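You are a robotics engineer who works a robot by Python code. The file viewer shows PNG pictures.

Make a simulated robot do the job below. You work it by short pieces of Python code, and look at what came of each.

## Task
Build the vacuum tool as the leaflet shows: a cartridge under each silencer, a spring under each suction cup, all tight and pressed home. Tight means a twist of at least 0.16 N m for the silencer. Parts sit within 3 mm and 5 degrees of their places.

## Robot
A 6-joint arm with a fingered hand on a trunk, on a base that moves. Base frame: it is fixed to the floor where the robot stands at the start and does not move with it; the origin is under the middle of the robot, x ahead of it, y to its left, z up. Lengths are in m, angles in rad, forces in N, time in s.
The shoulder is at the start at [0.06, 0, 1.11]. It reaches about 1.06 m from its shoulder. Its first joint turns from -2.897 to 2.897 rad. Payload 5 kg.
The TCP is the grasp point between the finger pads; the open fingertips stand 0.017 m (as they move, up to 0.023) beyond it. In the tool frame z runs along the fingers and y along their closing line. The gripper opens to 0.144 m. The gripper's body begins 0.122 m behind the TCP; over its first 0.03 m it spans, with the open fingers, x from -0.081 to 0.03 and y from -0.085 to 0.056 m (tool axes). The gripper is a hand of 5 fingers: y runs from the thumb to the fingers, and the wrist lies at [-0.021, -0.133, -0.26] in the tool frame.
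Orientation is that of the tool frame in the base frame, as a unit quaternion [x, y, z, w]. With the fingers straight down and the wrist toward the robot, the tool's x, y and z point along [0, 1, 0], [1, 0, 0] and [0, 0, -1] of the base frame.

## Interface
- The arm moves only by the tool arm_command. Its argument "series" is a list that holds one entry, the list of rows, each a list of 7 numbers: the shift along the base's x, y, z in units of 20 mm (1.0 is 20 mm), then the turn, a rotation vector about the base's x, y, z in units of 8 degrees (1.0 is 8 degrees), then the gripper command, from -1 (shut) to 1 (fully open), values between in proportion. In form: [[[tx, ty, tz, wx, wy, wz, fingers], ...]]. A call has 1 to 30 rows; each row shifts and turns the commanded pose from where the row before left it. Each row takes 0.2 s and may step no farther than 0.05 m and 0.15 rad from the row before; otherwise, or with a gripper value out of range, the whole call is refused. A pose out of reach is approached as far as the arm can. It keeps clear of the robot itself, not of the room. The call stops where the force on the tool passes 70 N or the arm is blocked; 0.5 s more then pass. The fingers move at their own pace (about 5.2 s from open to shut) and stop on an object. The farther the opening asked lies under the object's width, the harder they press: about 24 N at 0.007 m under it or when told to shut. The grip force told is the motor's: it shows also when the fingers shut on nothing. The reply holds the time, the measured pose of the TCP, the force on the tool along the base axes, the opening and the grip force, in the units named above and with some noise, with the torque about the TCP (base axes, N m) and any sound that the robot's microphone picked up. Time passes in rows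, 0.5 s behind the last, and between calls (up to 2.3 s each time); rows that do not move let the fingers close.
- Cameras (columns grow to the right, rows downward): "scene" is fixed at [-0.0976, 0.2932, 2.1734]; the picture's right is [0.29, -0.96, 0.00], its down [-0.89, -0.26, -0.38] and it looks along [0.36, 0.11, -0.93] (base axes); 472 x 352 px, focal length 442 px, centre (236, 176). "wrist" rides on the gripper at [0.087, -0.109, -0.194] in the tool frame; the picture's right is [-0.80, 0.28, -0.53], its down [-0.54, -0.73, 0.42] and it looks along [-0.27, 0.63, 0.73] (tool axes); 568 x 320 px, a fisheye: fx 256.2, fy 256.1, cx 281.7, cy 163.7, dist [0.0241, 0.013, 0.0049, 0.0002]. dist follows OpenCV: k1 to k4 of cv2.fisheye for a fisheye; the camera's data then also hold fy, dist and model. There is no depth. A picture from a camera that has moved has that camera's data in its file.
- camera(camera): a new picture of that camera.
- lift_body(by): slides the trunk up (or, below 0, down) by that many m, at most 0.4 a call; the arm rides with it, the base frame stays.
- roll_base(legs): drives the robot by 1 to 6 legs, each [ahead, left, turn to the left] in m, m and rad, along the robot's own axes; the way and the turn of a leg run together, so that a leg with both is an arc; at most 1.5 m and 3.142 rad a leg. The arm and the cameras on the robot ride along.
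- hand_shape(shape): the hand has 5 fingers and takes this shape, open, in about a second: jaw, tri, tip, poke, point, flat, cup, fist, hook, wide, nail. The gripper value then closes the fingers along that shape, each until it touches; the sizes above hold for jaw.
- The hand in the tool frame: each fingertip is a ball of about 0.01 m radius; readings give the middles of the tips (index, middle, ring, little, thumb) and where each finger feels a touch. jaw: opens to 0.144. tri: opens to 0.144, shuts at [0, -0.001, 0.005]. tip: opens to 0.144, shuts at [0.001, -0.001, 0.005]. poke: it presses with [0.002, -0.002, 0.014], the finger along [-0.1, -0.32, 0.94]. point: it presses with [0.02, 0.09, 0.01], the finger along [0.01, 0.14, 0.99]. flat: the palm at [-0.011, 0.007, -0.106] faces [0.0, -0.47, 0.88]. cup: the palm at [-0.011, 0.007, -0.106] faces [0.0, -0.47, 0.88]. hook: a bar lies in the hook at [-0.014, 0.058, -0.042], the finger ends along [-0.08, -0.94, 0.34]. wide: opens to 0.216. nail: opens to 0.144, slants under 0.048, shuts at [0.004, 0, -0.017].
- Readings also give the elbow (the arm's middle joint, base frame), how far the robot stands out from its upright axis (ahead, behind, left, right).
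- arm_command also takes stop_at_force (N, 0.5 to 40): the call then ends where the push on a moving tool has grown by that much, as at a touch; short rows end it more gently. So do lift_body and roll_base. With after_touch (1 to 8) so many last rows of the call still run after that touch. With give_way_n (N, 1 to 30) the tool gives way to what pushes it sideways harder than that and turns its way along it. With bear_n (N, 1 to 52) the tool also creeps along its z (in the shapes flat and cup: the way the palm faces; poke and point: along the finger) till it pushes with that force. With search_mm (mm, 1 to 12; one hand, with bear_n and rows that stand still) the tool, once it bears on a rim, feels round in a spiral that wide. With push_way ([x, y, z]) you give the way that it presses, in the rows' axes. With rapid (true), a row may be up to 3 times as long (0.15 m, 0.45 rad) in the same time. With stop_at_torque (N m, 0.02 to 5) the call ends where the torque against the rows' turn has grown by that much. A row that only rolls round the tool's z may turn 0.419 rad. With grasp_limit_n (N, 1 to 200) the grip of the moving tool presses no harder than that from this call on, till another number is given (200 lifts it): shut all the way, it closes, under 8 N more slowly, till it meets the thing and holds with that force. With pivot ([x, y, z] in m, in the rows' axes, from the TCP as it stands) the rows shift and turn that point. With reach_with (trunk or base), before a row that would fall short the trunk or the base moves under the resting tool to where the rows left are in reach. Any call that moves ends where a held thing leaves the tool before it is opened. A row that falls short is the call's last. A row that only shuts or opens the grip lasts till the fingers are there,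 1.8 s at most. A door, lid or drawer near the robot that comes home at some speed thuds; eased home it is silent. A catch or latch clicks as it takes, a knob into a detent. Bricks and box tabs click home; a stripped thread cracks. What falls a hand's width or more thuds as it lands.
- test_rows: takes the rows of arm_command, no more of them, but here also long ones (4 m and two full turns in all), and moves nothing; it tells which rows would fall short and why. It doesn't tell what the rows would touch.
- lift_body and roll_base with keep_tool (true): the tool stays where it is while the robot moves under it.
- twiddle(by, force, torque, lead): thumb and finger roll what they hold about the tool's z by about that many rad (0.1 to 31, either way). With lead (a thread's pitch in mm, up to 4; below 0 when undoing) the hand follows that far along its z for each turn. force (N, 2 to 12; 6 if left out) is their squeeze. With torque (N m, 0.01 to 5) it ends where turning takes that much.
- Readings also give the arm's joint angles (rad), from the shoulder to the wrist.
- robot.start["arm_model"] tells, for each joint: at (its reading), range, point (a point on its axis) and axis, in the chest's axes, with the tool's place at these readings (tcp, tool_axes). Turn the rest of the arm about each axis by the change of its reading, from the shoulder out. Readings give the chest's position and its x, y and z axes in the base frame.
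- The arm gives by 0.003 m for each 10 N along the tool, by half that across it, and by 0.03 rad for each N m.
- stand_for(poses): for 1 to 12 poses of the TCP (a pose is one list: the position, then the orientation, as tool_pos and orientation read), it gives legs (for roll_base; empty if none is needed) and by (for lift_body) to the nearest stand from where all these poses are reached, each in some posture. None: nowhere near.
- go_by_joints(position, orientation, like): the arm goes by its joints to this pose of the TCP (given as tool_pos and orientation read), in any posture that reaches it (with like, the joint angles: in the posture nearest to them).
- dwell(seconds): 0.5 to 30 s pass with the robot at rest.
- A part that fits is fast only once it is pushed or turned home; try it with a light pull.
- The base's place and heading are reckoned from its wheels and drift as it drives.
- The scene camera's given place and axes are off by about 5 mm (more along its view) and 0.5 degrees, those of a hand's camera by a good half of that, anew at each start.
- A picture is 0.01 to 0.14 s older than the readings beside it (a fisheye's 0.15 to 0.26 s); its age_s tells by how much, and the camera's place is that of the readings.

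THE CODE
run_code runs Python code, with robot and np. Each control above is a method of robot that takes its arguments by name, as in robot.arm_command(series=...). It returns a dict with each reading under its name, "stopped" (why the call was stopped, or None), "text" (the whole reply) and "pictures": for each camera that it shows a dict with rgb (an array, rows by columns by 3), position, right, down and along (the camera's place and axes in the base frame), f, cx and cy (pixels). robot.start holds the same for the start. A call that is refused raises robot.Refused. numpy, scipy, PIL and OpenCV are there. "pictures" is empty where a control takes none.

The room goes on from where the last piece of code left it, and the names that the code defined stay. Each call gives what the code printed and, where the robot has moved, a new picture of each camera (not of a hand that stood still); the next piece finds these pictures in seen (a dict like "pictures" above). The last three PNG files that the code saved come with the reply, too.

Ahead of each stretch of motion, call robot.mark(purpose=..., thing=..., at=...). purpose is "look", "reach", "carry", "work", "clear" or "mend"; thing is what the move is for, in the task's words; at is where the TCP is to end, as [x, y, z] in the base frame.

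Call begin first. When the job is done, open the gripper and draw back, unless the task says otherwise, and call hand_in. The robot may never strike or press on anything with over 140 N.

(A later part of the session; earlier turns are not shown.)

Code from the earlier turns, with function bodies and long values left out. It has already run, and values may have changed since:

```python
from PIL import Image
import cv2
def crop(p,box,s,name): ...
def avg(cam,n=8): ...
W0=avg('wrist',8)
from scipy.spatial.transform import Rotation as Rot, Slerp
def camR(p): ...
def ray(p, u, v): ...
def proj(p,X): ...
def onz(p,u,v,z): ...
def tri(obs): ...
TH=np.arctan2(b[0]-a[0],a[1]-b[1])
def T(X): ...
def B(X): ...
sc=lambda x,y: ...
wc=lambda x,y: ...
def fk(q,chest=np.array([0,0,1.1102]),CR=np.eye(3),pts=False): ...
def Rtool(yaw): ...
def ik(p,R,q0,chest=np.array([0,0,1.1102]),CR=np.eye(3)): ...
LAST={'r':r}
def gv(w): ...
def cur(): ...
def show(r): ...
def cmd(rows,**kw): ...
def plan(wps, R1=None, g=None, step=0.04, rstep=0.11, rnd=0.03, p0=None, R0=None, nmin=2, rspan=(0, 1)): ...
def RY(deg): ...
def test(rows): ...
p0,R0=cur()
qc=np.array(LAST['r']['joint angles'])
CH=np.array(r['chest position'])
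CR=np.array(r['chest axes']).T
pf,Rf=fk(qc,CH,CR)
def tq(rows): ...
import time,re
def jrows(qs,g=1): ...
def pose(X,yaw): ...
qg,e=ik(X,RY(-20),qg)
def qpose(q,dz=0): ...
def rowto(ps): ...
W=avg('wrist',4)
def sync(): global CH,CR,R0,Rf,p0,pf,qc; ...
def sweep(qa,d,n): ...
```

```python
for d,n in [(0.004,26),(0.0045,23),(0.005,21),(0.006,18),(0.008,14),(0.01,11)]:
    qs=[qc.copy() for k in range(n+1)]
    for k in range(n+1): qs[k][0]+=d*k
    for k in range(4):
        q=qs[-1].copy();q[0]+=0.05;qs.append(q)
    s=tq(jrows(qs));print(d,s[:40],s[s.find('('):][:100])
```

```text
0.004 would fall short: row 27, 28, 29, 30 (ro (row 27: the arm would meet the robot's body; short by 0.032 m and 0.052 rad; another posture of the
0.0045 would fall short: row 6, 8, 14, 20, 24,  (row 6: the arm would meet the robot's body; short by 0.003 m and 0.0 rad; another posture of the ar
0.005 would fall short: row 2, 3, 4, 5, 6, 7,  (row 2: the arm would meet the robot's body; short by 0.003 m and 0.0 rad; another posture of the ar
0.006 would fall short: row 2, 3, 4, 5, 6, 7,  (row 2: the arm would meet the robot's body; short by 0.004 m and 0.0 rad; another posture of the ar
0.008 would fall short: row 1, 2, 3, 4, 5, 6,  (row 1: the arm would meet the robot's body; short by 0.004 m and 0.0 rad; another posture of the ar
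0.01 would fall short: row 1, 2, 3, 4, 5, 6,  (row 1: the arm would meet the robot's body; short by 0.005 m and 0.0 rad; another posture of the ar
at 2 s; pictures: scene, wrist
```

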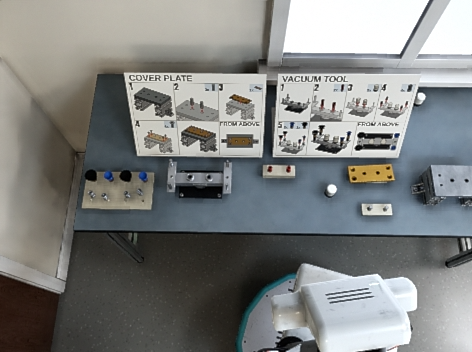

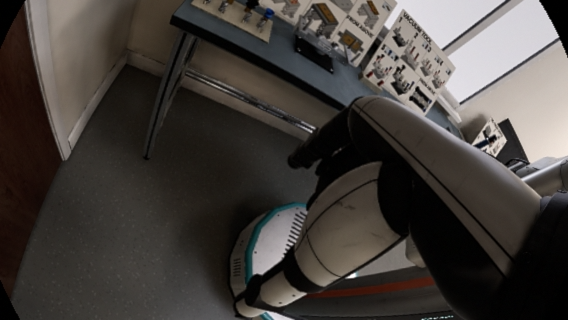

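```python
t0=time.time()
def ok(q,dz=0):
    t=robot.stand_for(poses=[qpose(q,dz)]);return '.' if (t['legs']==[] and t['by']==0) else ('b' if t['legs']==[] else 'X')
A0=np.arange(-2.84,2.85,0.03)
res=[ok(np.array([a,1.2,0,1.3,-1.2,1.5,1.5])) for a in A0]
print(''.join(res));print([round(float(a),2) for a,x in zip(A0,res) if x!='.'])
for q1 in np.arange(-1.3,2.01,0.15):
    print(round(q1,2),[robot.stand_for(poses=[qpose(np.array([a,q1,0,1.4,-1.2,1.5,1.5]))])['text'].replace('\n',' ')[6:] for a in (-2.32,-2.23,-2.14)])
print(time.time()-t0)
```

```text
XXXXXXXXXXXXXXXXXXXXXXXXXXXXXXXXXXXXXXXXXXXXXXXXXXXXXXXXXXXXXXXXXXXXXXXXXXXXXXXXXXXXXXXXXXXXXXXXXXXXXXXXXXXXXXXXXXXXXXXXXXXXXXXXXXXXXXXXXXXXXXXXXXXXXXXXXXXXXXXXXXXXXXXXXXXXXXXXXXXXXXXXXXXXXX
[-2.84, -2.81, -2.78, -2.75, -2.72, -2.69, -2.66, -2.63, -2.6, -2.57, -2.54, -2.51, -2.48, -2.45, -2.42, -2.39, -2.36, -2.33, -2.3, -2.27, -2.24, -2.21, -2.18, -2.15, -2.12, -2.09, -2.06, -2.03, -2.0, -1.97, -1.94, -1.91, -1.88, -1.85, -1.82, -1.79, -1.76, -1.73, -1.7, -1.67, -1.64, -1.61, -1.58, -1.55, -1.52, -1.49, -1.46, -1.43, -1.4, -1.37, -1.34, -1.31, -1.28, -1.25, -1.22, -1.19, -1.16, -1.13, -1.1, -1.07, -1.04, -1.01, -0.98, -0.95, -0.92, -0.89, -0.86, -0.83, -0.8, -0.77, -0.74, -0.71, -0.68, -0.65, -0.62, -0.59, -0.56, -0.53, -0.5, -0.47, -0.44, -0.41, -0.38, -0.35, -0.32, -0.29, -0.26, -0.23, -0.2, -0.17, -0.14, -0.11, -0.08, -0.05, -0.02, 0.01, 0.04, 0.07, 0.1, 0.13, 0.16, 0.19, 0.22, 0.25, 0.28, 0.31, 0.34, 0.37, 0.4, 0.43, 0.46, 0.49, 0.52, 0.55, 0.58, 0.61, 0.64, 0.67, 0.7, 0.73, 0.76, 0.79, 0.82, 0.85, 0.88, 0.91, 0.94, 0.97, 1.0, 1.03, 1.06, 1.09, 1.12, 1.15, 1.18, 1.21, 1.24, 1.27, 1.3, 1.33, 1.36, 1.39, 1.42, 1.45, 1.48, 1.51, 1.54, 1.57, 1.6, 1.63, 1.66, 1.69, 1.72, 1.75, 1.78, 1.81, 1.84, 1.87, 1.9, 1.93, 1.96, 1.99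, 2.02, 2.05, 2.08, 2.11, 2.14, 2.17, 2.2, 2.23, 2.26, 2.29, 2.32, 2.35, 2.38, 2.41, 2.44, 2.47, 2.5, 2.53, 2.56, 2.59, 2.62, 2.65, 2.68, 2.71, 2.74, 2.77, 2.8, 2.83]
-1.3 ['[[0.0, -0.075, 0.0]] by: 0.0', '[[0.075, 0.0, 0.0]] by: 0.0', '[[0.0, -0.075, 0.0]] by: 0.0']
-1.15 ['[[0.0, -0.075, 0.0]] by: 0.0', '[[0.0, -0.075, 0.0]] by: 0.0', '[[0.0, -0.075, 0.0]] by: 0.0']
-1.0 ['[[0.075, -0.075, 0.0]] by: 0.0', '[[0.075, -0.075, 0.0]] by: 0.0', '[[0.075, -0.075, 0.0]] by: 0.0']
-0.85 ['[] by: 0.0', '[] by: 0.0', '[] by: 0.0']
-0.7 ['[] by: 0.0', '[] by: 0.0', '[] by: 0.0']
-0.55 ['[[-0.075, 0.0, 0.0]] by: 0.0', '[[-0.075, 0.075, 0.0]] by: 0.0', '[[-0.075, 0.075, 0.0]] by: 0.0']
-0.4 ['[[-0.15, 0.075, 0.0]] by: 0.0', '[[-0.15, 0.075, 0.0]] by: 0.0', '[[-0.15, 0.075, 0.0]] by: 0.0']
-0.25 ['[[0.0, 0.15, 0.0]] by: 0.0', '[[0.0, 0.075, 0.0], [0.0, 0.0, -0.262]] by: 0.0', '[[0.075, 0.15, 0.0]] by: 0.0']
-0.1 ['[[0.0, 0.15, 0.0]] by: 0.0', '[[0.075, 0.15, 0.0]] by: 0.0', '[[0.075, 0.15, 0.0]] by: 0.0']
0.05 ['[[0.0, 0.15, 0.0]] by: 0.0', '[[0.075, 0.15, 0.0]] by: 0.0', '[[-0.15, 0.0, 0.0]] by: 0.0']
0.2 ['[[0.075, 0.15, 0.0]] by: 0.0', '[[0.0, 0.0, 0.524]] by: 0.0', '[[-0.075, 0.0, 0.0], [0.0, 0.0, 0.262]] by: 0.0']
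0.35 ['[[0.0, 0.075, 0.0], [0.0, 0.0, -0.262]] by: 0.0', '[[0.0, 0.0, 0.524]] by: 0.0', '[[-0.075, 0.0, 0.0], [0.0, 0.0, 0.262]] by: 0.0']
0.5 ['[[0.0, 0.075, 0.0], [0.0, 0.0, -0.262]] by: 0.0', '[[0.0, 0.0, 0.524]] by: 0.0', '[[-0.075, 0.0, 0.0], [0.0, 0.0, 0.262]] by: 0.0']
0.65 ['[[0.075, 0.225, 0.0]] by: 0.0', '[[0.0, 0.0, 0.524]] by: 0.0', '[[-0.075, 0.0, 0.0], [0.0, 0.0, 0.262]] by: 0.0']
0.8 ['[] by: 0.0', '[[0.0, 0.0, 0.262]] by: 0.0', '[[-0.075, 0.0, 0.0], [0.0, 0.0, 0.262]] by: 0.0']
0.95 ['[[-0.15, -0.075, 0.0]] by: 0.0', '[[-0.075, 0.0, 0.0]] by: 0.0', '[[-0.075, 0.0, 0.0]] by: 0.0']
1.1 ['[] by: -0.1', '[[-0.075, 0.0, 0.0]] by: 0.0', '[[-0.075, 0.0, 0.0]] by: 0.0']
1.25 ['[] by: -0.1', '[[0.0, 0.075, 0.0]] by: 0.0', '[] by: -0.1']
1.4 ['[] by: -0.1', '[[0.0, 0.075, 0.0]] by: 0.0', '[] by: -0.1']
1.55 ['[] by: -0.1', '[[-0.075, 0.0, 0.0]] by: 0.0', '[] by: -0.1']
1.7 ['[[-0.075, 0.0, 0.0]] by: 0.0', '[[0.0, 0.075, 0.0]] by: 0.0', '[] by: -0.1']
1.85 ['[[-0.075, 0.0, 0.0]] by: 0.0', '[[-0.075, 0.075, 0.0]] by: 0.0', '[] by: -0.1']
2.0 ['[[0.0, -0.075, 0.0]] by: -0.1', '[[-0.075, 0.0, 0.0]] by: -0.1', '[] by: -0.1']
82.62041664123535
at 2 s; pictures: scene, wrist
```

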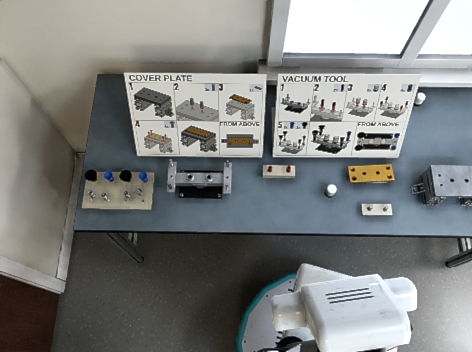

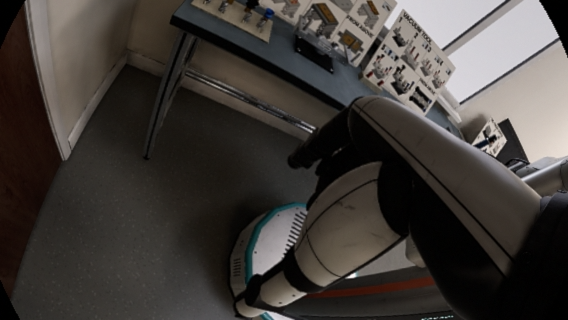

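```python
t0=time.time()
res=[ok(np.array([a,0.85,0,1.5,-1.2,1.5,1.5])) for a in A0]
print(''.join(res));print([round(float(a),2) for a,x in zip(A0,res) if x!='.'][:70])
A1=np.arange(-2.5,-2.0,0.015)
for dz in (0,-0.1,-0.2,-0.3,-0.4):
    print(dz,''.join(ok(np.array([a,1.35,0,1.4,-1.2,1.5,1.5]),dz) for a in A1),robot.stand_for(poses=[qpose(np.array([-2.1,1.35,0,1.4,-1.2,1.5,1.5]),dz)])['by'])
print(time.time()-t0)
```

```text
XXXXXXXXXXXXXXXX...XXX........................................................................................................................................................XXXXXXXXXXXXXXXX
[-2.84, -2.81, -2.78, -2.75, -2.72, -2.69, -2.66, -2.63, -2.6, -2.57, -2.54, -2.51, -2.48, -2.45, -2.42, -2.39, -2.27, -2.24, -2.21, 2.38, 2.41, 2.44, 2.47, 2.5, 2.53, 2.56, 2.59, 2.62, 2.65, 2.68, 2.71, 2.74, 2.77, 2.8, 2.83]
0 XXXXXXXXXbbbbbbbXXXXXXbbbbbbbbbbbb -0.1
-0.1 XXXXXXXXXXXXXXbbXXXXXXbbbbbbbbbbbb -0.2
-0.2 XXXXXXXXXXXXXXbbXXXXXXbbbbbbbbbbbb -0.3
-0.3 XXXXXXXXXXXXXXbbXXXXXXbbbbbbbbbbbb -0.4
-0.4 XXXXXXXXXXXXXXbbXXXXXXbbbbbbbbbbbb -0.5
113.75178623199463
at 2 s; pictures: scene, wrist
```

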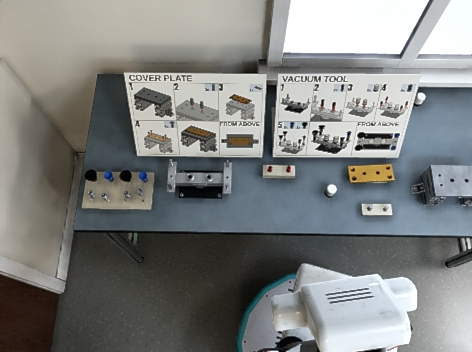

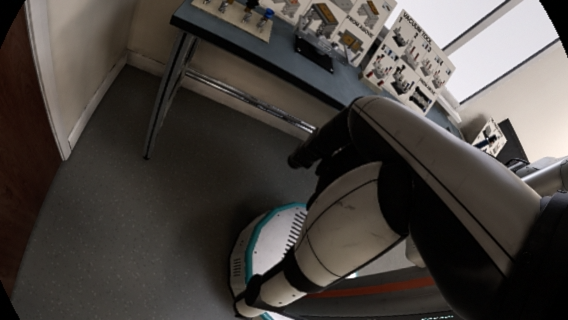

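```python
robot.mark(purpose='reach',thing='cartridge',at=[0.469,0.348,0.865])
for X,y,lk in [([0.2,0.6,1.0],-15,True),([0.2,0.6,1.0],-15,False),([0.05,0.63,0.99],-16,True)]:
    X=B(X);qq,e=ik(X,RY(y),(qc+qg)/2);ps=pose(X,y)
    try:
        kw=dict(like=[float(x) for x in qq]) if lk else {}
        r=robot.go_by_joints(position=ps[:3],orientation=ps[3:],**kw);LAST['r']=r;print(r['text']);break
    except robot.Refused as ex: print(qq.round(2),'refused',ex)
```

```text
[-1.83  0.62  0.    1.33 -1.15  1.7   1.48] refused it found no way there; nothing moved
[-1.83  0.62  0.    1.33 -1.15  1.7   1.48] refused it found no way there; nothing moved
[-2.06  0.78  0.    1.09 -1.2   1.96  1.5 ] refused it found no way there; nothing moved
at 2 s; pictures: scene, wrist
```

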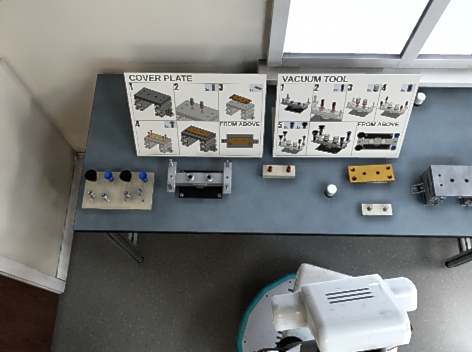

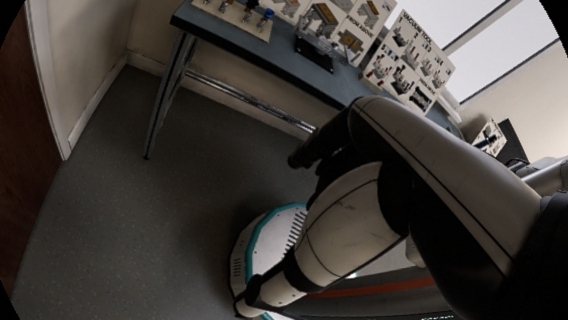

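```python
def hint(q,dz=0):
    s=tq(rowto(qpose(np.array(q),dz)));return s[s.find('rad;')+5:][:75] if 'rad;' in s else s
for q1,q3 in [(0.6,1.5),(0.4,1.9),(0.2,2.2),(0.0,2.3),(-0.2,2.3),(0.3,0.5)]:
    print(q1,q3)
    for a in (-2.32,-2.23,-2.12): print('   ',a,hint([a,q1,0,q3,-1.2,1.5,1.5],-0.1))
for dz in (0.04,0.065): print(dz,hint([0,0.7,0,0.06,-1.2,1.5,1.5],dz))
```

```text
0.6 1.5
    -2.32 the last pose is in reach with the trunk moved by 0.05 m; with reach_with t
    -2.23 no clear posture reaches the last pose from here; it does with the base 0.1
    -2.12 the last pose is in reach with the trunk moved by 0.05 m; with reach_with t
0.4 1.9
    -2.32 no clear posture reaches the last pose from here; it does with the base 0.0
    -2.23 no clear posture reaches the last pose from here; it does with the base -0.
    -2.12 no clear posture reaches the last pose from here; it does with the base 0.0
0.2 2.2
    -2.32 no clear posture reaches the last pose from here; it does with the base 0.1
    -2.23 no clear posture reaches the last pose from here; it does with the base -0.
    -2.12 no clear posture reaches the last pose from here; it does with the base -0.
0.0 2.3
    -2.32 no clear posture reaches the last pose from here; it does with the base -0.
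    -2.23 no clear posture reaches the last pose from here; it does with the base -0.
    -2.12 no clear posture reaches the last pose from here; it does with the base -0.
-0.2 2.3
    -2.32 no clear posture reaches the last pose from here; it does with the base 0.0
    -2.23 no clear posture reaches the last pose from here; it does with the base -0.
    -2.12 no clear posture reaches the last pose from here; it does with the base -0.
0.3 0.5
    -2.32 another posture of the arm reaches the last pose; with reach_with the robot
    -2.23 no clear posture reaches the last pose from here; it does with the base 0.1
    -2.12 another posture of the arm reaches the last pose; with reach_with the robot
0.04 the last pose is in reach with the trunk moved by 0.05 m; with reach_with t
0.065 no clear posture reaches the last pose from here; it does with the base 0.2
at 2 s; pictures: scene, wrist
```

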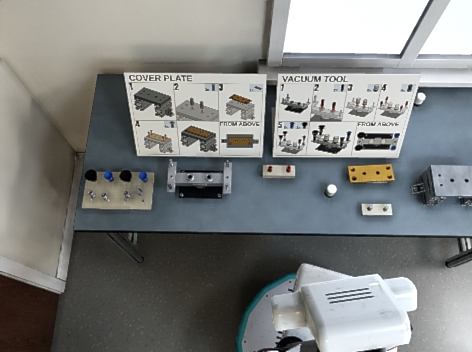

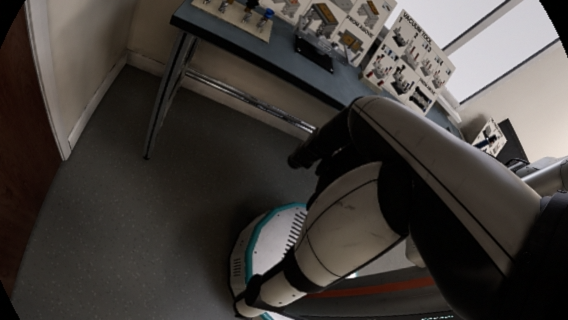

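```python
def path(qs,n):
    Q=[qc]
    for q,k in zip(qs,n):
        a=Q[-1]
        for t in np.linspace(0,1,k+1)[1:]: Q.append(a+(np.array(q)-a)*t)
    s=tq(jrows(Q));m=re.search(r'row (\d+)',s)
    return (Q[int(m.group(1))].round(3),s[s.find('('):][:70]) if m else s
for a in (-2.285,-2.32,-2.355):
  for q3 in (0.4,1.3):
    print(a,q3,path([[a,0.9,0,q3,-1.2,2.0,1.5],[a,0.0,0,q3,-1.2,2.0,1.5]],[4,26]))
print(path([[-2.32,0.9,0,0.93,-1.2,2.0,1.5],[-2.32,0.9,0,2.5,-1.2,1.0,1.5]],[2,26]))
for a in (-2.4,-2.29,-2.26,-2.23,-2.2,-2.17,-2.0): print(a,hint([a,0.3,0,0.5,-1.2,1.5,1.5])[:20],'|',hint([a,0.45,0,0.6,-1.0,1.2,1.0])[:20])
```

```text
-2.285 0.4 (array([-2.285,  0.762,  0.   ,  0.4  , -1.2  ,  2.   ,  1.5  ]), "(row 8: the arm would meet the robot's body; short by 0.021 m and 0.01")
-2.285 1.3 (array([-2.285,  0.762,  0.   ,  1.3  , -1.2  ,  2.   ,  1.5  ]), "(row 8: the arm would meet the robot's body; short by 0.016 m and 0.03")
-2.32 0.4 (array([-2.32 ,  0.762,  0.   ,  0.4  , -1.2  ,  2.   ,  1.5  ]), "(row 8: the arm would meet the robot's body; short by 0.018 m and 0.01")
-2.32 1.3 (array([-2.32 ,  0.762,  0.   ,  1.3  , -1.2  ,  2.   ,  1.5  ]), "(row 8: the arm would meet the robot's body; short by 0.015 m and 0.01")
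-2.355 0.4 (array([-2.355,  0.762,  0.   ,  0.4  , -1.2  ,  2.   ,  1.5  ]), "(row 8: the arm would meet the robot's body; short by 0.015 m and 0.01")
-2.355 1.3 (array([-2.355,  0.762,  0.   ,  1.3  , -1.2  ,  2.   ,  1.5  ]), "(row 8: the arm would meet the robot's body; short by 0.014 m and 0.01")
(array([-2.32 ,  0.9  ,  0.   ,  2.319, -1.2  ,  1.115,  1.5  ]), "(row 25: the arm would meet the robot's body; short by 0.016 m and 0.0")
-2.4 no clear posture rea | no clear posture rea
-2.29 the last pose is in  | another posture of t
-2.26 no clear posture rea | no clear posture rea
-2.23 no clear posture rea | no clear posture rea
-2.2 no clear posture rea | no clear posture rea
-2.17 the last pose is in  | another posture of t
-2.0 the last pose is in  | another posture of t
at 2 s; pictures: scene, wrist
```

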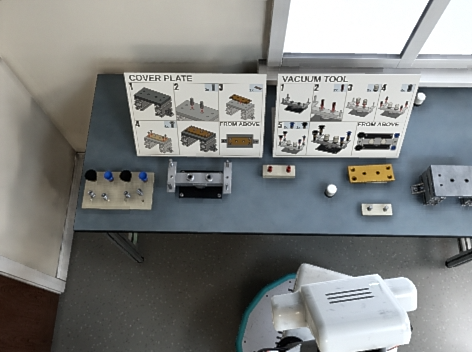

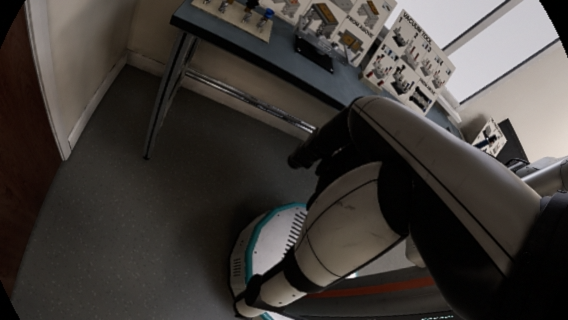

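```python
for d in [[1,0,0,0,0,0],[0,1,0,0,0,0],[0,0,0,0,0,-1],[0,0,0,0,1,0]]:
    s=tq([d+[1]]);print(d,s[s.find('short by'):][:40])
a=qc.copy();a[0]=-2.355;b=qc.copy();b[0]=-2.255
print(path([a,b],[4,10]))
for a0 in (-1.3,-1.0,1.0,1.3,1.6,2.0,2.3): print(a0,hint([a0,0.2,0,1.9,-1.2,1.5,1.5])[:60])
I=Image.fromarray(np.uint8(255*(W['rgb']/255)**.6)).resize((568*4,320*4),Image.LANCZOS);im=np.array(I)
for X in [np.array([[-0.06,0.155,z] for z in np.arange(0.3,1.5,0.05)]),np.linspace([0.06,0,1.11],[-0.137,0.228,1.3],8)]:
    for u in proj(W,X): cv2.circle(im,(int(u[0]*4),int(u[1]*4)),3,(255,0,0) if len(X)>8 else (0,255,0),-1)
Image.fromarray(im[400:,1000:]).save('a.png')
```

```text
[1, 0, 0, 0, 0, 0] short by 0.018 m and 0.0 rad; no clear p
[0, 1, 0, 0, 0, 0] short by 0.018 m and 0.0 rad; no clear p
[0, 0, 0, 0, 0, -1] short by 0.0 m and 0.105 rad; no clear p
[0, 0, 0, 0, 1, 0] short by 0.0 m and 0.122 rad; no clear p
(array([-2.265,  0.897,  0.   ,  0.929, -1.246,  2.176,  1.532]), "(row 13: the arm would meet the robot's body; short by 0.006 m and 0.0")
-1.3 another posture of the arm reaches the last pose; with reach
-1.0 another posture of the arm reaches the last pose; with reach
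1.0 another posture of the arm reaches the last pose; with reach
1.3 another posture of the arm reaches the last pose; with reach
1.6 another posture of the arm reaches the last pose; with reach
2.0 another posture of the arm reaches the last pose; with reach
2.3 another posture of the arm reaches the last pose; with reach
at 2 s; pictures: scene, wrist, a.png
```

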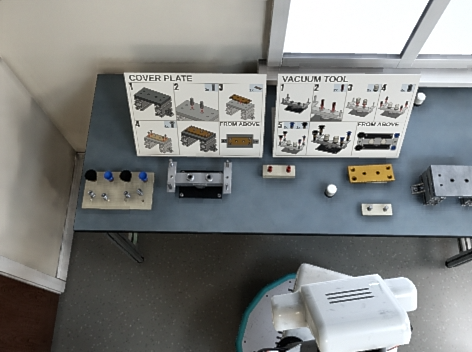

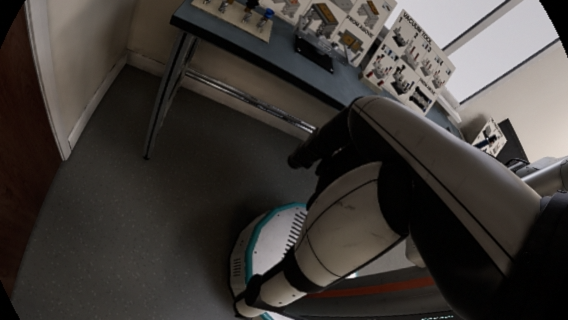

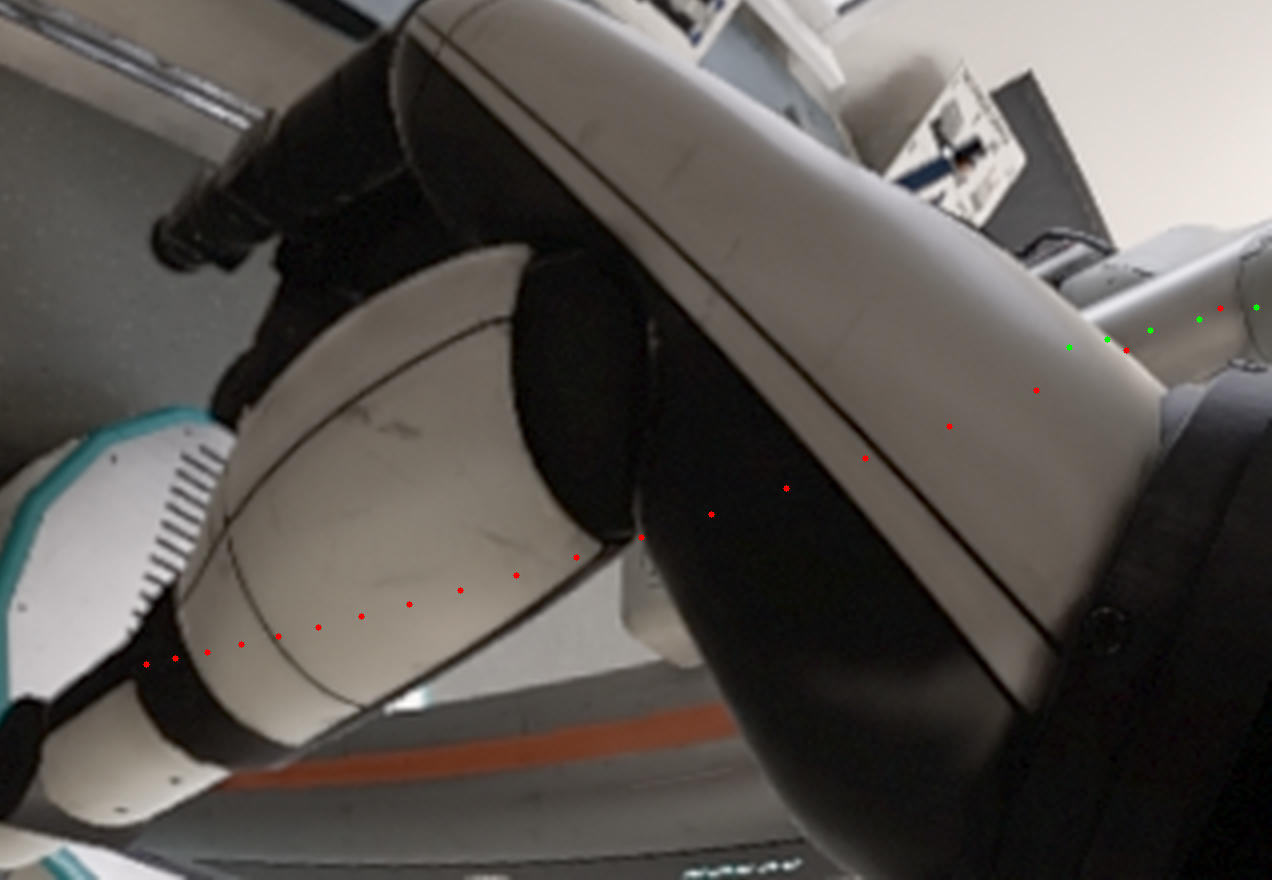

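```python
TG={'cart1':(.546,.208),'cart2':(.547,.147),'portL':(.503,.4615),'portR':(.503,.404),'sil1':(.481,.010),'sil2':(.828,-.324),
'FL':(.542,.523),'NL':(.464,.523),'FR':(.542,.346),'NR':(.464,.346),
'K1':(.510,.779),'B1':(.511,.725),'K2':(.510,.669),'B2':(.511,.613),'sp1':(.457,.780),'sp2':(.448,.735),'sp3':(.456,.665),'sp4':(.465,.625)}
BETA=np.radians(132.9)
PSI=np.radians(np.arange(-135,100,2.5))
def reach(sa,sl,phi,t,dh=1.5,rmin=.615,rmax=.745):
    # shoulder (sa,sl), plane heading phi (table frame); returns mask over PSI
    y=phi+PSI
    wa=t[0]-.133*np.cos(y)+.021*np.sin(y)-sa; wl=t[1]-.133*np.sin(y)-.021*np.cos(y)-sl
    rr=np.hypot(wa,wl);return (rr>rmin)&(rr<rmax)&(abs(np.arctan2(wl,wa)-phi)<np.radians(dh))
def stands(names,amax=0.05,**kw):
    out=[]
    for ph in np.arange(-30,75,1.5):
        phi=np.radians(ph);h=phi-BETA
        for a in np.arange(amax,-0.3,-0.0125):
            for l in np.arange(-0.7,0.7,0.01):
                sa,sl=a+.06*np.cos(h),l+.06*np.sin(h);ps=[]
                for n in names:
                    m=reach(sa,sl,phi,TG[n],**kw)
                    if not m.any(): break
                    ps.append((round(np.degrees(PSI[m].min())),round(np.degrees(PSI[m].max())),int(m.sum())))
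                else: out.append((min(p[2] for p in ps),float(ph),round(float(a),3),round(float(l),3),ps))
    out.sort(key=lambda o:-o[0]);return out
for g in [['cart1','cart2','portL','portR','sil1'],['cart1','cart2','portL','portR'],['sil1','portR'],['sil2'],['sp1','sp2','FL','NL'],['sp3','sp4','FR','NR'],['K1','K2','FL','NL'],['B1','B2','FR','NR'],['sp1','sp2','K1','K2','FL','NL'],['sp3','sp4','FL','NL']]:
    o=stands(g);print(g,len(o))
    for x in o[:3]: print('    ',x)
```

```text
['cart1', 'cart2', 'portL', 'portR', 'sil1'] 0
['cart1', 'cart2', 'portL', 'portR'] 114
     (6, 51.0, 0.038, -0.18, [(-135, -123, 6), (-115, -100, 7), (22, 40, 8), (5, 20, 7)])
     (6, 52.5, 0.05, -0.19, [(-135, -120, 7), (-115, -102, 6), (20, 38, 8), (5, 18, 6)])
     (6, 52.5, 0.038, -0.2, [(-130, -75, 10), (-110, -95, 7), (18, 30, 6), (2, 18, 7)])
['sil1', 'portR'] 0
['sil2'] 2284
     (10, 4.5, 0.05, -0.24, [(-70, -48, 10)])
     (10, 6.0, 0.05, -0.26, [(-70, -48, 10)])
     (10, 7.5, 0.05, -0.28, [(-70, -48, 10)])
['sp1', 'sp2', 'FL', 'NL'] 482
     (9, 9.0, -0.212, 0.57, [(65, 85, 9), (32, 53, 9), (-82, -60, 10), (-118, -60, 9)])
     (9, 13.5, -0.212, 0.52, [(58, 78, 9), (30, 50, 9), (-85, -65, 9), (-118, -63, 10)])
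     (9, 18.0, -0.2, 0.47, [(53, 72, 9), (28, 48, 9), (-90, -70, 9), (-123, -68, 10)])
['sp3', 'sp4', 'FR', 'NR'] 0
['K1', 'K2', 'FL', 'NL'] 342
     (6, 0.0, -0.2, 0.68, [(60, 78, 8), (0, 12, 6), (-82, -55, 12), (-115, -58, 14)])
     (6, 0.0, -0.2, 0.69, [(50, 78, 12), (-5, 7, 6), (-82, -63, 9), (-115, -63, 22)])
     (6, 0.0, -0.212, 0.68, [(60, 72, 6), (0, 12, 6), (-75, -55, 9), (-110, -55, 14)])
['B1', 'B2', 'FR', 'NR'] 0
['sp1', 'sp2', 'K1', 'K2', 'FL', 'NL'] 306
     (6, 3.0, -0.225, 0.65, [(55, 88, 14), (32, 45, 6), (53, 65, 6), (-5, 7, 6), (-72, -60, 6), (-108, -60, 20)])
     (6, 6.0, -0.212, 0.61, [(60, 88, 12), (38, 50, 6), (53, 65, 6), (-2, 10, 6), (-82, -60, 10), (-115, -58, 15)])
     (6, 7.5, -0.212, 0.59, [(63, 88, 11), (35, 53, 8), (53, 65, 6), (-2, 10, 6), (-82, -60, 10), (-115, -60, 10)])
['sp3', 'sp4', 'FL', 'NL'] 1718
     (7, 0.0, -0.262, 0.62, [(25, 42, 8), (5, 20, 7), (-40, -25, 7), (-40, -25, 7)])
     (7, 0.0, -0.275, 0.62, [(25, 42, 8), (5, 20, 7), (-40, -25, 7), (-40, -25, 7)])
     (7, 1.5, -0.275, 0.59, [(30, 53, 10), (10, 25, 7), (-35, -20, 7), (-35, -20, 7)])
at 2 s; pictures: none, as the robot has not moved
```

```python
def basepose():
    x,y,h=LAST['r']['robot x, y, heading'];return np.array([x,y]),h
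def leg_to(xy,h1):
    p,h=basepose();d=Rot.from_euler('z',-h).as_matrix()[:2,:2]@(np.array(xy)[:2]-p);th=h1-h
    V=np.eye(2) if abs(th)<1e-6 else np.array([[np.sin(th),-(1-np.cos(th))],[1-np.cos(th),np.sin(th)]])/th
    v=np.linalg.solve(V,d);return [float(v[0]),float(v[1]),float(th)]
STAND=[0]
def roll(legs,**kw):
    r=robot.roll_base(legs=legs,**kw);LAST['r']=r;STAND[0]+=1;show(r);p,h=basepose();print('base T',T(np.r_[p,0])[:2],np.degrees(h-TH).round(2),'q',r['joint angles']);return r
V={}
def snap(name,n=8):
    robot.camera(camera='wrist')
    p=avg('wrist',n);p['stand']=STAND[0];p['r']={k:v for k,v in LAST['r'].items() if k!='pictures'};V[name]=p;return p
def view(p,box=(0,0,568,320),s=2.5,name='a.png',gam=0.7,pts=None):
    x0,y0,x1,y1=box
    im=np.array(Image.fromarray(np.uint8(np.clip(255*(p['rgb']/255)**gam,0,255))).crop(box).resize((int((x1-x0)*s),int((y1-y0)*s)),Image.BICUBIC))
    if pts is not None:
        for u in np.atleast_2d(proj(p,pts)): cv2.circle(im,(int(((u[0]-x0)*s-.5)*16),int(((u[1]-y0)*s-.5)*16)),20,(0,255,0),-1,cv2.LINE_AA,4)
    if name: Image.fromarray(im).save(name)
    return im
W0['stand']=0;V['w0']=W0
robot.mark(purpose='reach',thing='cartridge',at=[0.469,0.348,0.865])
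r=robot.lift_body(by=0.065);LAST['r']=r;show(r);print(r['joint angles'],r['trunk travel left (down, up)'])
lg=leg_to(B([-0.116,-0.179,0]),TH-np.pi/2);print(lg)
roll([[x*0.6 for x in lg]])
p=snap('t1');view(p)
```

```text
t 2.9 T [-0.1052  0.6131  1.0361] yawT -15.6 zT [ 0.    -0.004 -1.   ] F_T [-0.8 -0.4 -0.6] M [0.02, 0.02, -0.03] w 0.14 ff 0.1 stop None
[-2.276, 0.895, 0.0, 0.934, -1.243, 2.171, 1.538] [-0.584, 0.006]
[0.07766367461499751, -0.2178155122521044, -1.299732831262468]
t 5.4 T [0.3096 0.3862 1.0379] yawT -59.8 zT [-0.002 -0.    -1.   ] F_T [ 0.7 -0.5  0.2] M [0.0, -0.02, 0.02] w 0.14 ff 0.0 stop None
base T [-0.0457 -0.13  ] -59.59 q [-2.276, 0.899, 0.0, 0.927, -1.244, 2.175, 1.534]
at 5 s; pictures: scene, wrist, a.png
```

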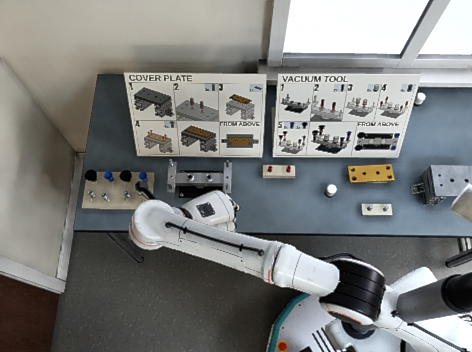

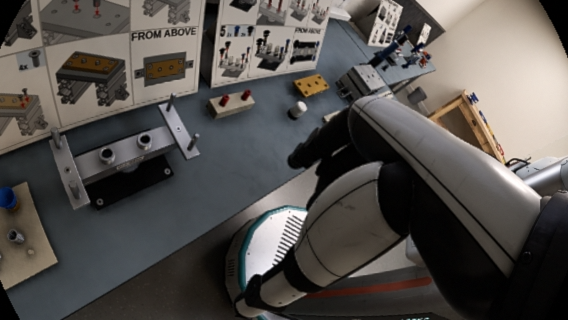

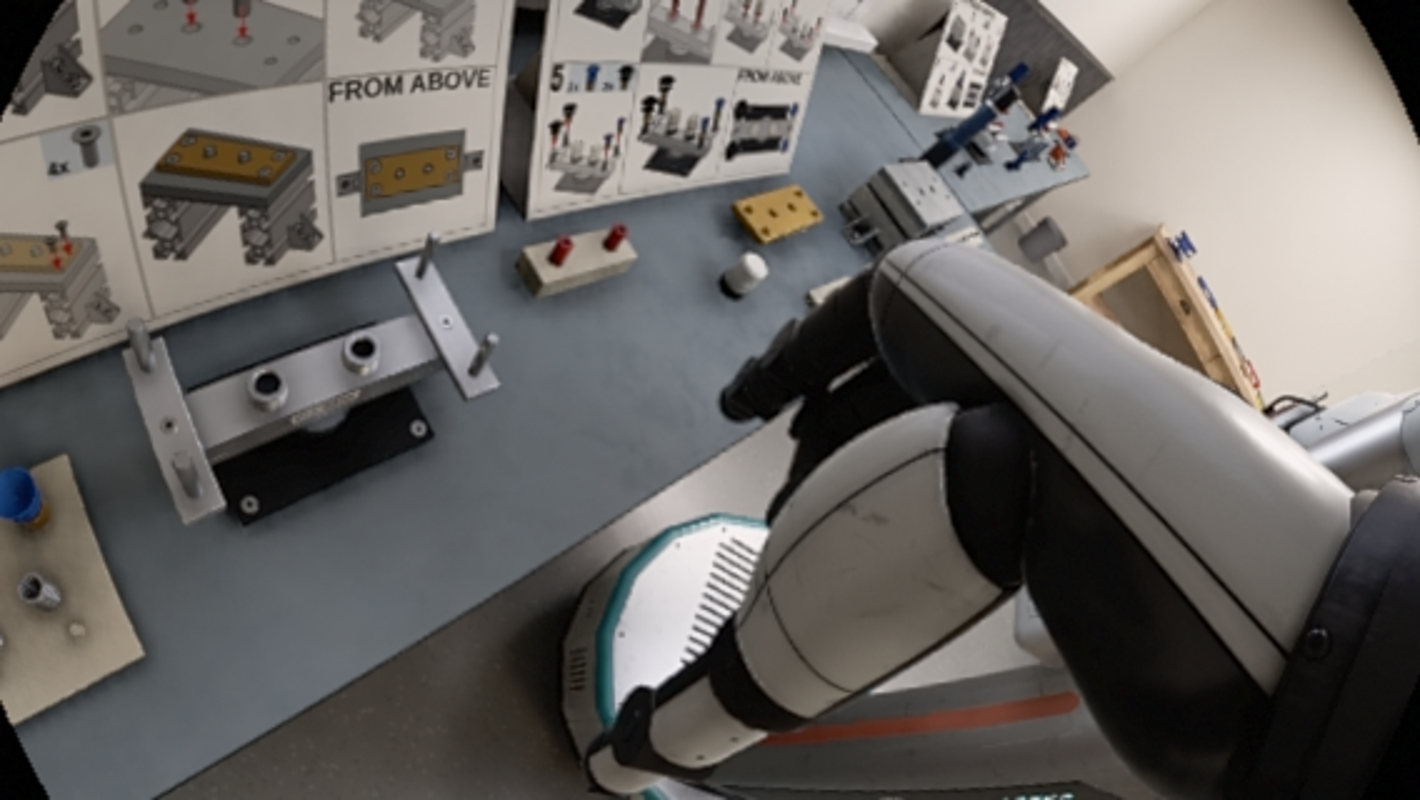

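```python
S1=avg('scene',6);sync();L=fk(qc,CH,CR,True)[2]
view(S1,(230,160,472,352),5.5,'a.png',0.8,pts=L[[0,1,3,4,5]])
view(V['t1'],(35,80,215,220),8,'b.png')
view(V['t1'],(195,0,345,130),9,'c.png')
print(proj(S1,L))
```

```text
[[435.563  357.9663]
 [469.9184 358.4643]
 [444.0121 342.9682]
 [351.936  295.8591]
 [279.1296 268.5782]
 [150.1831 228.6999]
 [172.3867 226.3331]]
at 5 s; pictures: a.png, b.png, c.png
```

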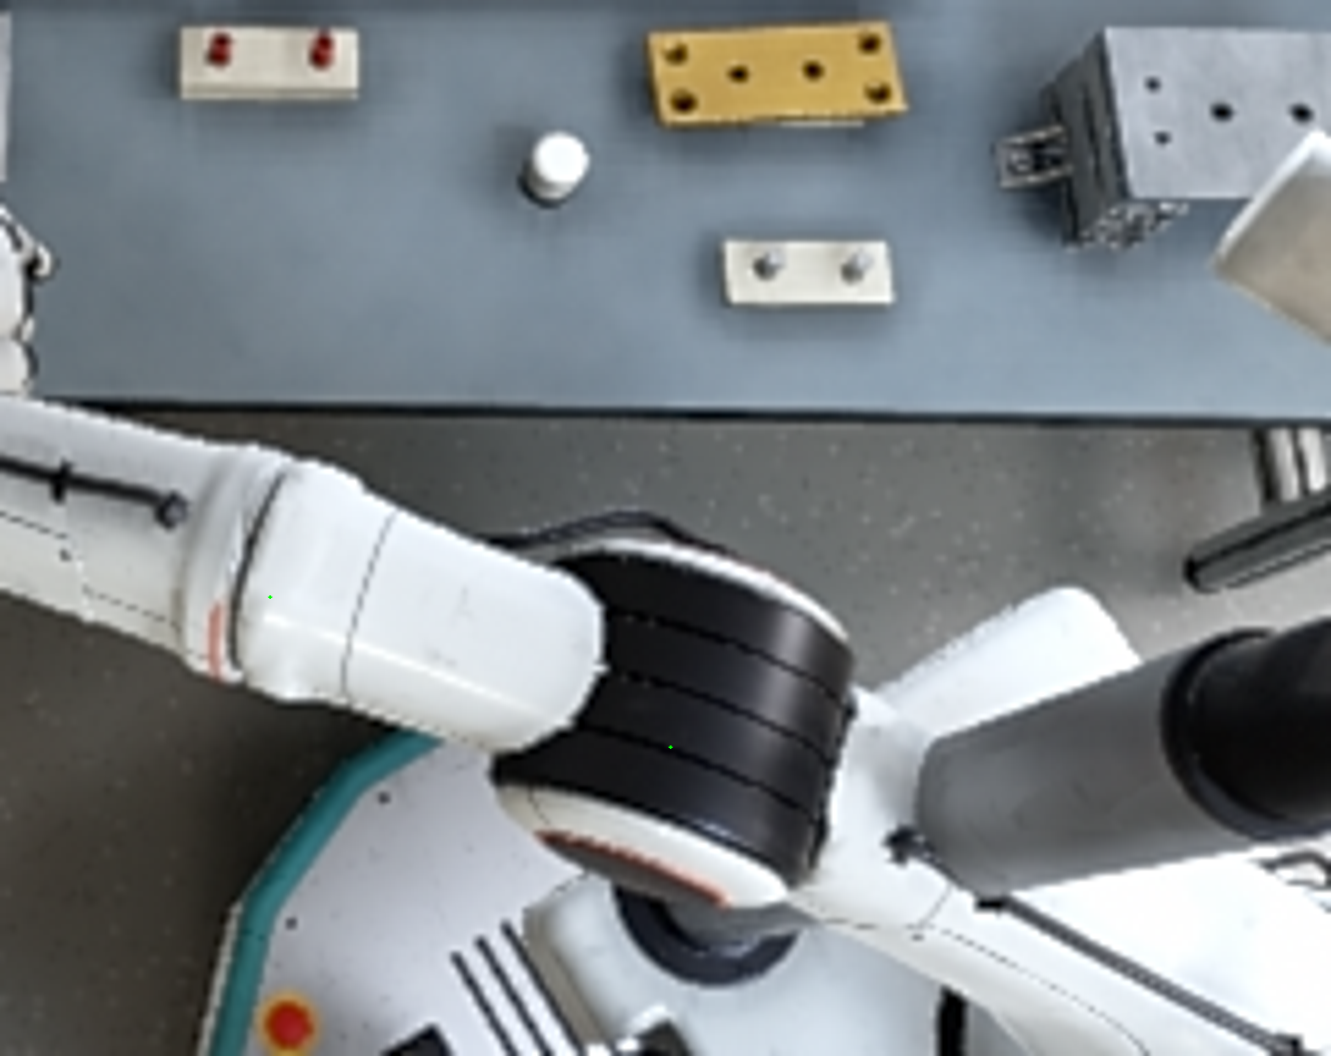

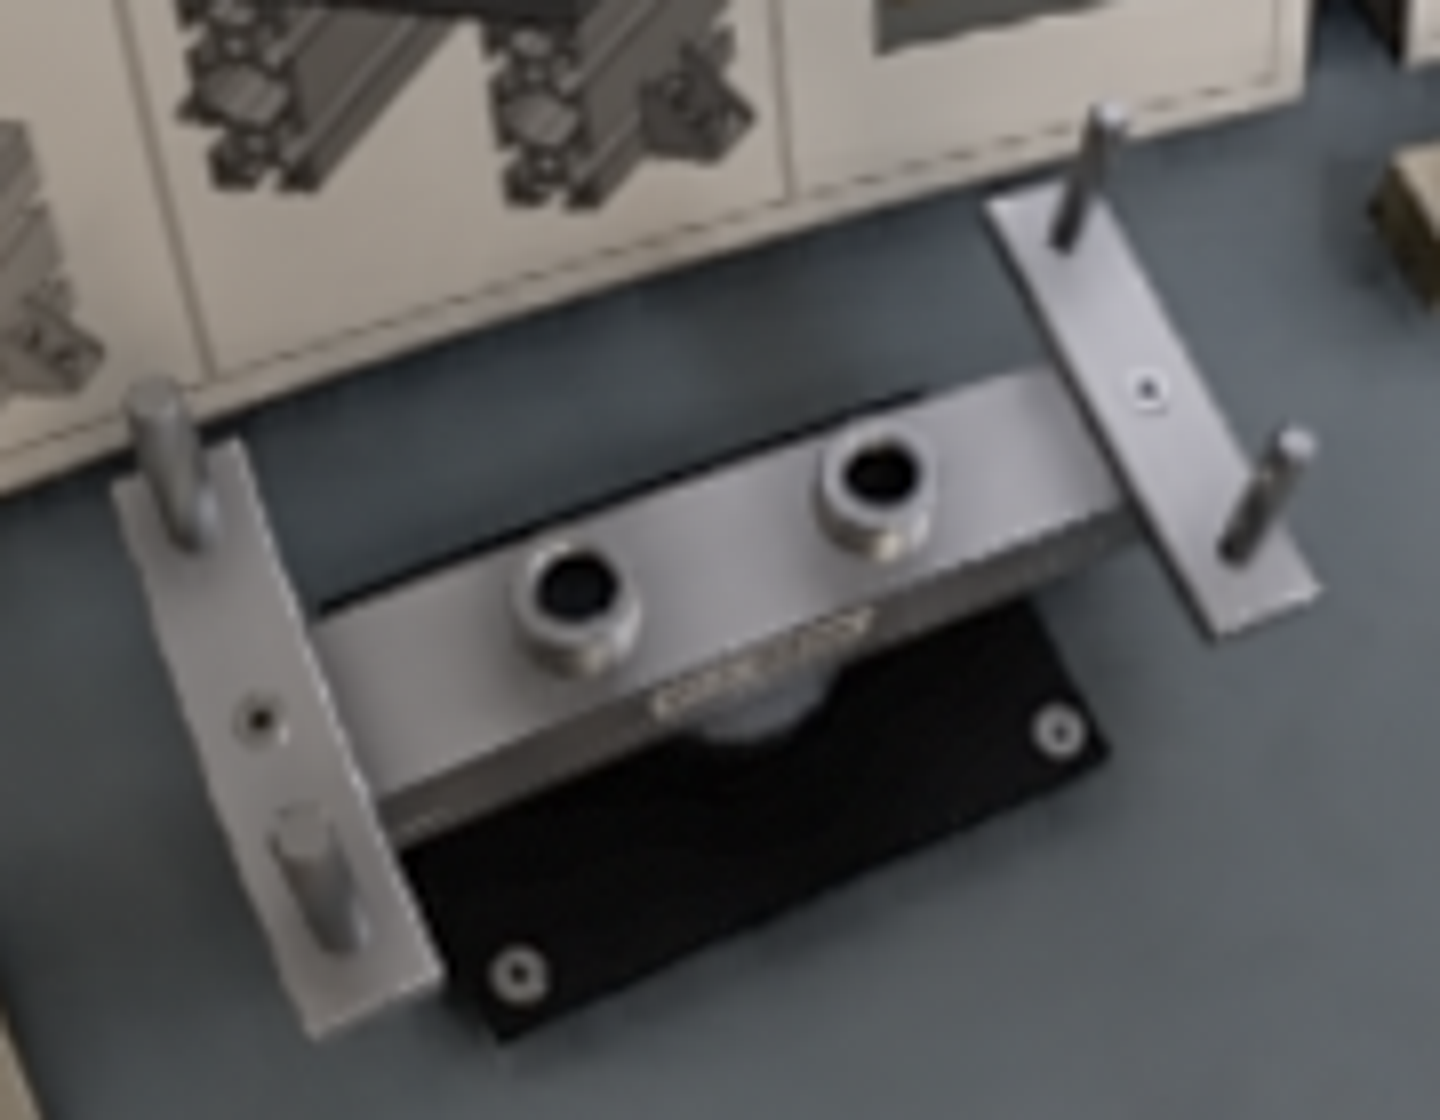

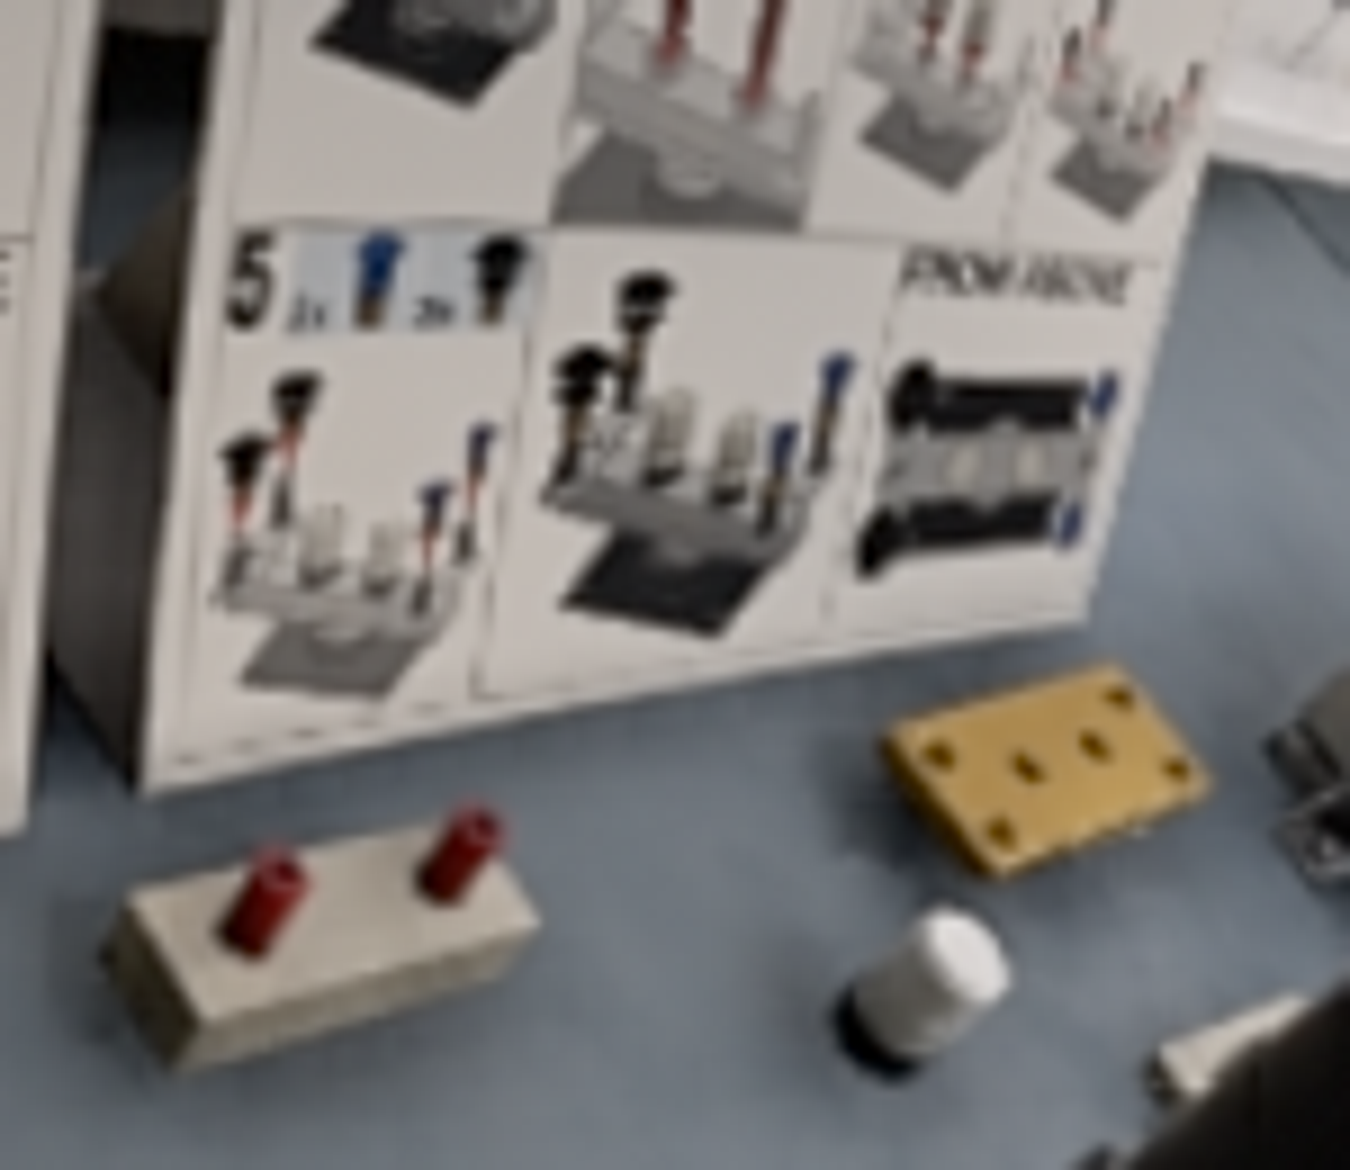

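```python
roll([leg_to(B([-0.11,-0.179,0]),TH-np.pi/2)])
p=snap('t2');view(p)
```

```text
t 7.2 T [0.4528 0.0895 1.0372] yawT -90.1 zT [-0.004  0.001 -1.   ] F_T [-0.2 -0.   0.4] M [0.01, -0.03, 0.0] w 0.14 ff 0.1 stop None
base T [-0.1091 -0.1753] -89.73 q [-2.276, 0.899, 0.0, 0.927, -1.243, 2.175, 1.532]
at 7 s; pictures: scene, wrist, a.png
```

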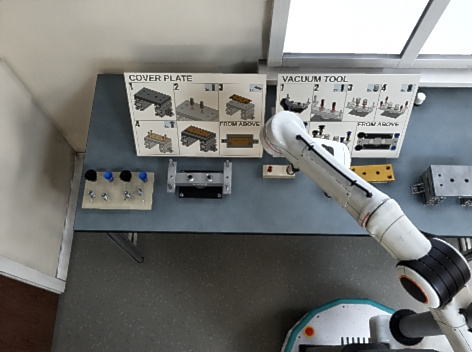

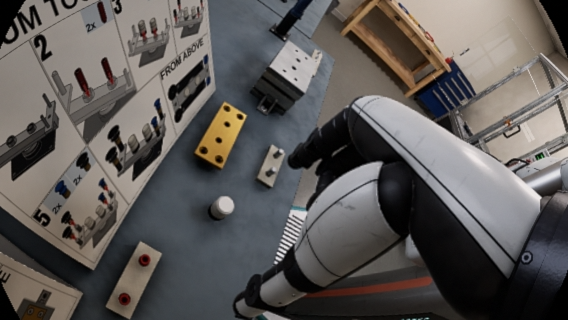

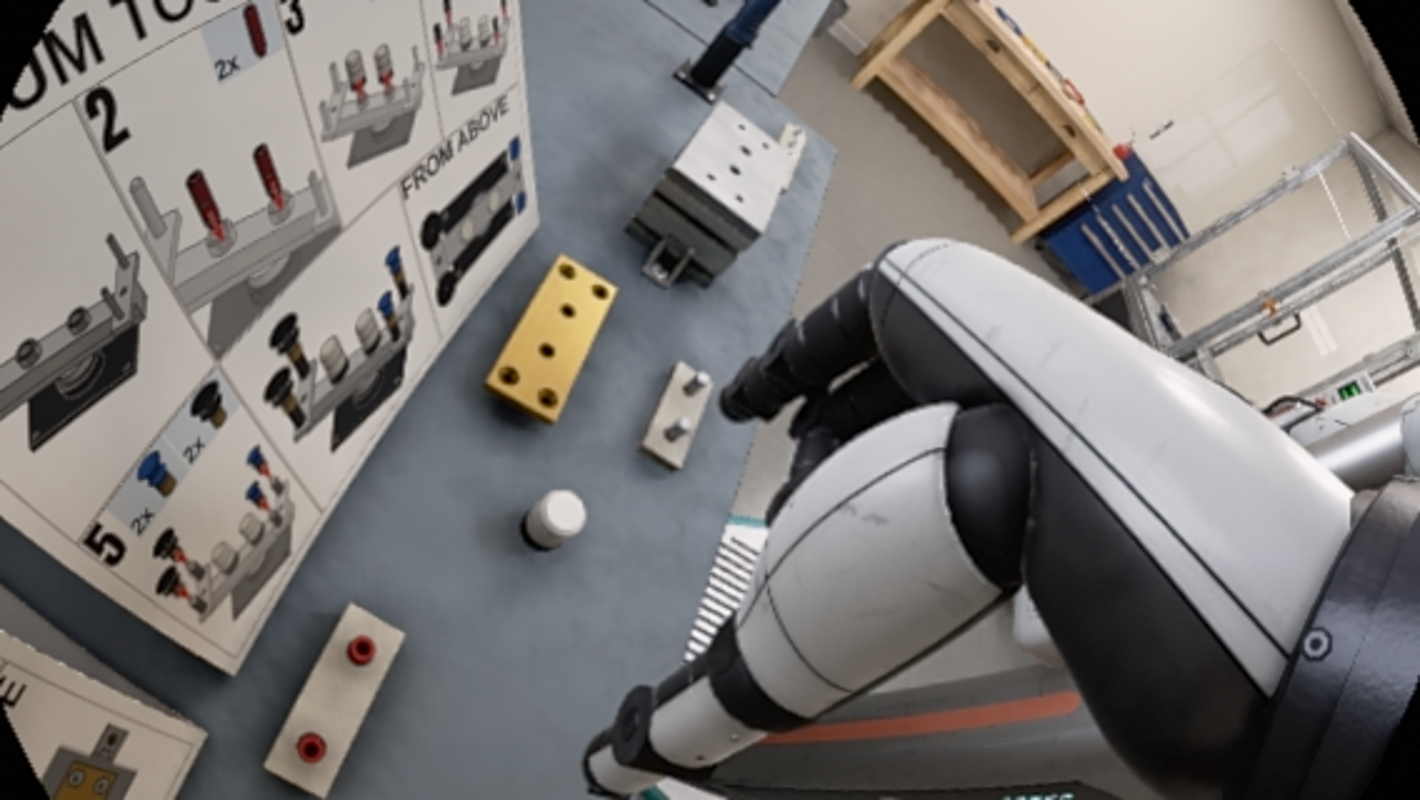

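```python
def rect(p,O,U,Vv,res,gam=0.7):
    O,U,Vv=map(np.array,(O,U,Vv));nu,nv=int(np.linalg.norm(U)/res),int(np.linalg.norm(Vv)/res)
    g=O+((np.arange(nu)+.5)/nu)[None,:,None]*U+((np.arange(nv)+.5)/nv)[:,None,None]*Vv
    uv=proj(p,g.reshape(-1,3)).reshape(nv,nu,2).astype(np.float32)-.5
    return np.uint8(np.clip(255*(np.clip(cv2.remap(p['rgb'].astype(np.float32),uv[...,0],uv[...,1],cv2.INTER_CUBIC),0,255)/255)**gam,0,255))
Image.fromarray(rect(V['t2'],B([.757,.2,1.08]),B([0,-.43,0]),B([-.15,0,-.265]),0.0003)).save('a.png')
view(V['t2'],(95,230,185,320),12,'b.png')
view(V['t2'],(180,40,310,230),6,'c.png')
```

```text
at 7 s; pictures: a.png, b.png, c.png
```

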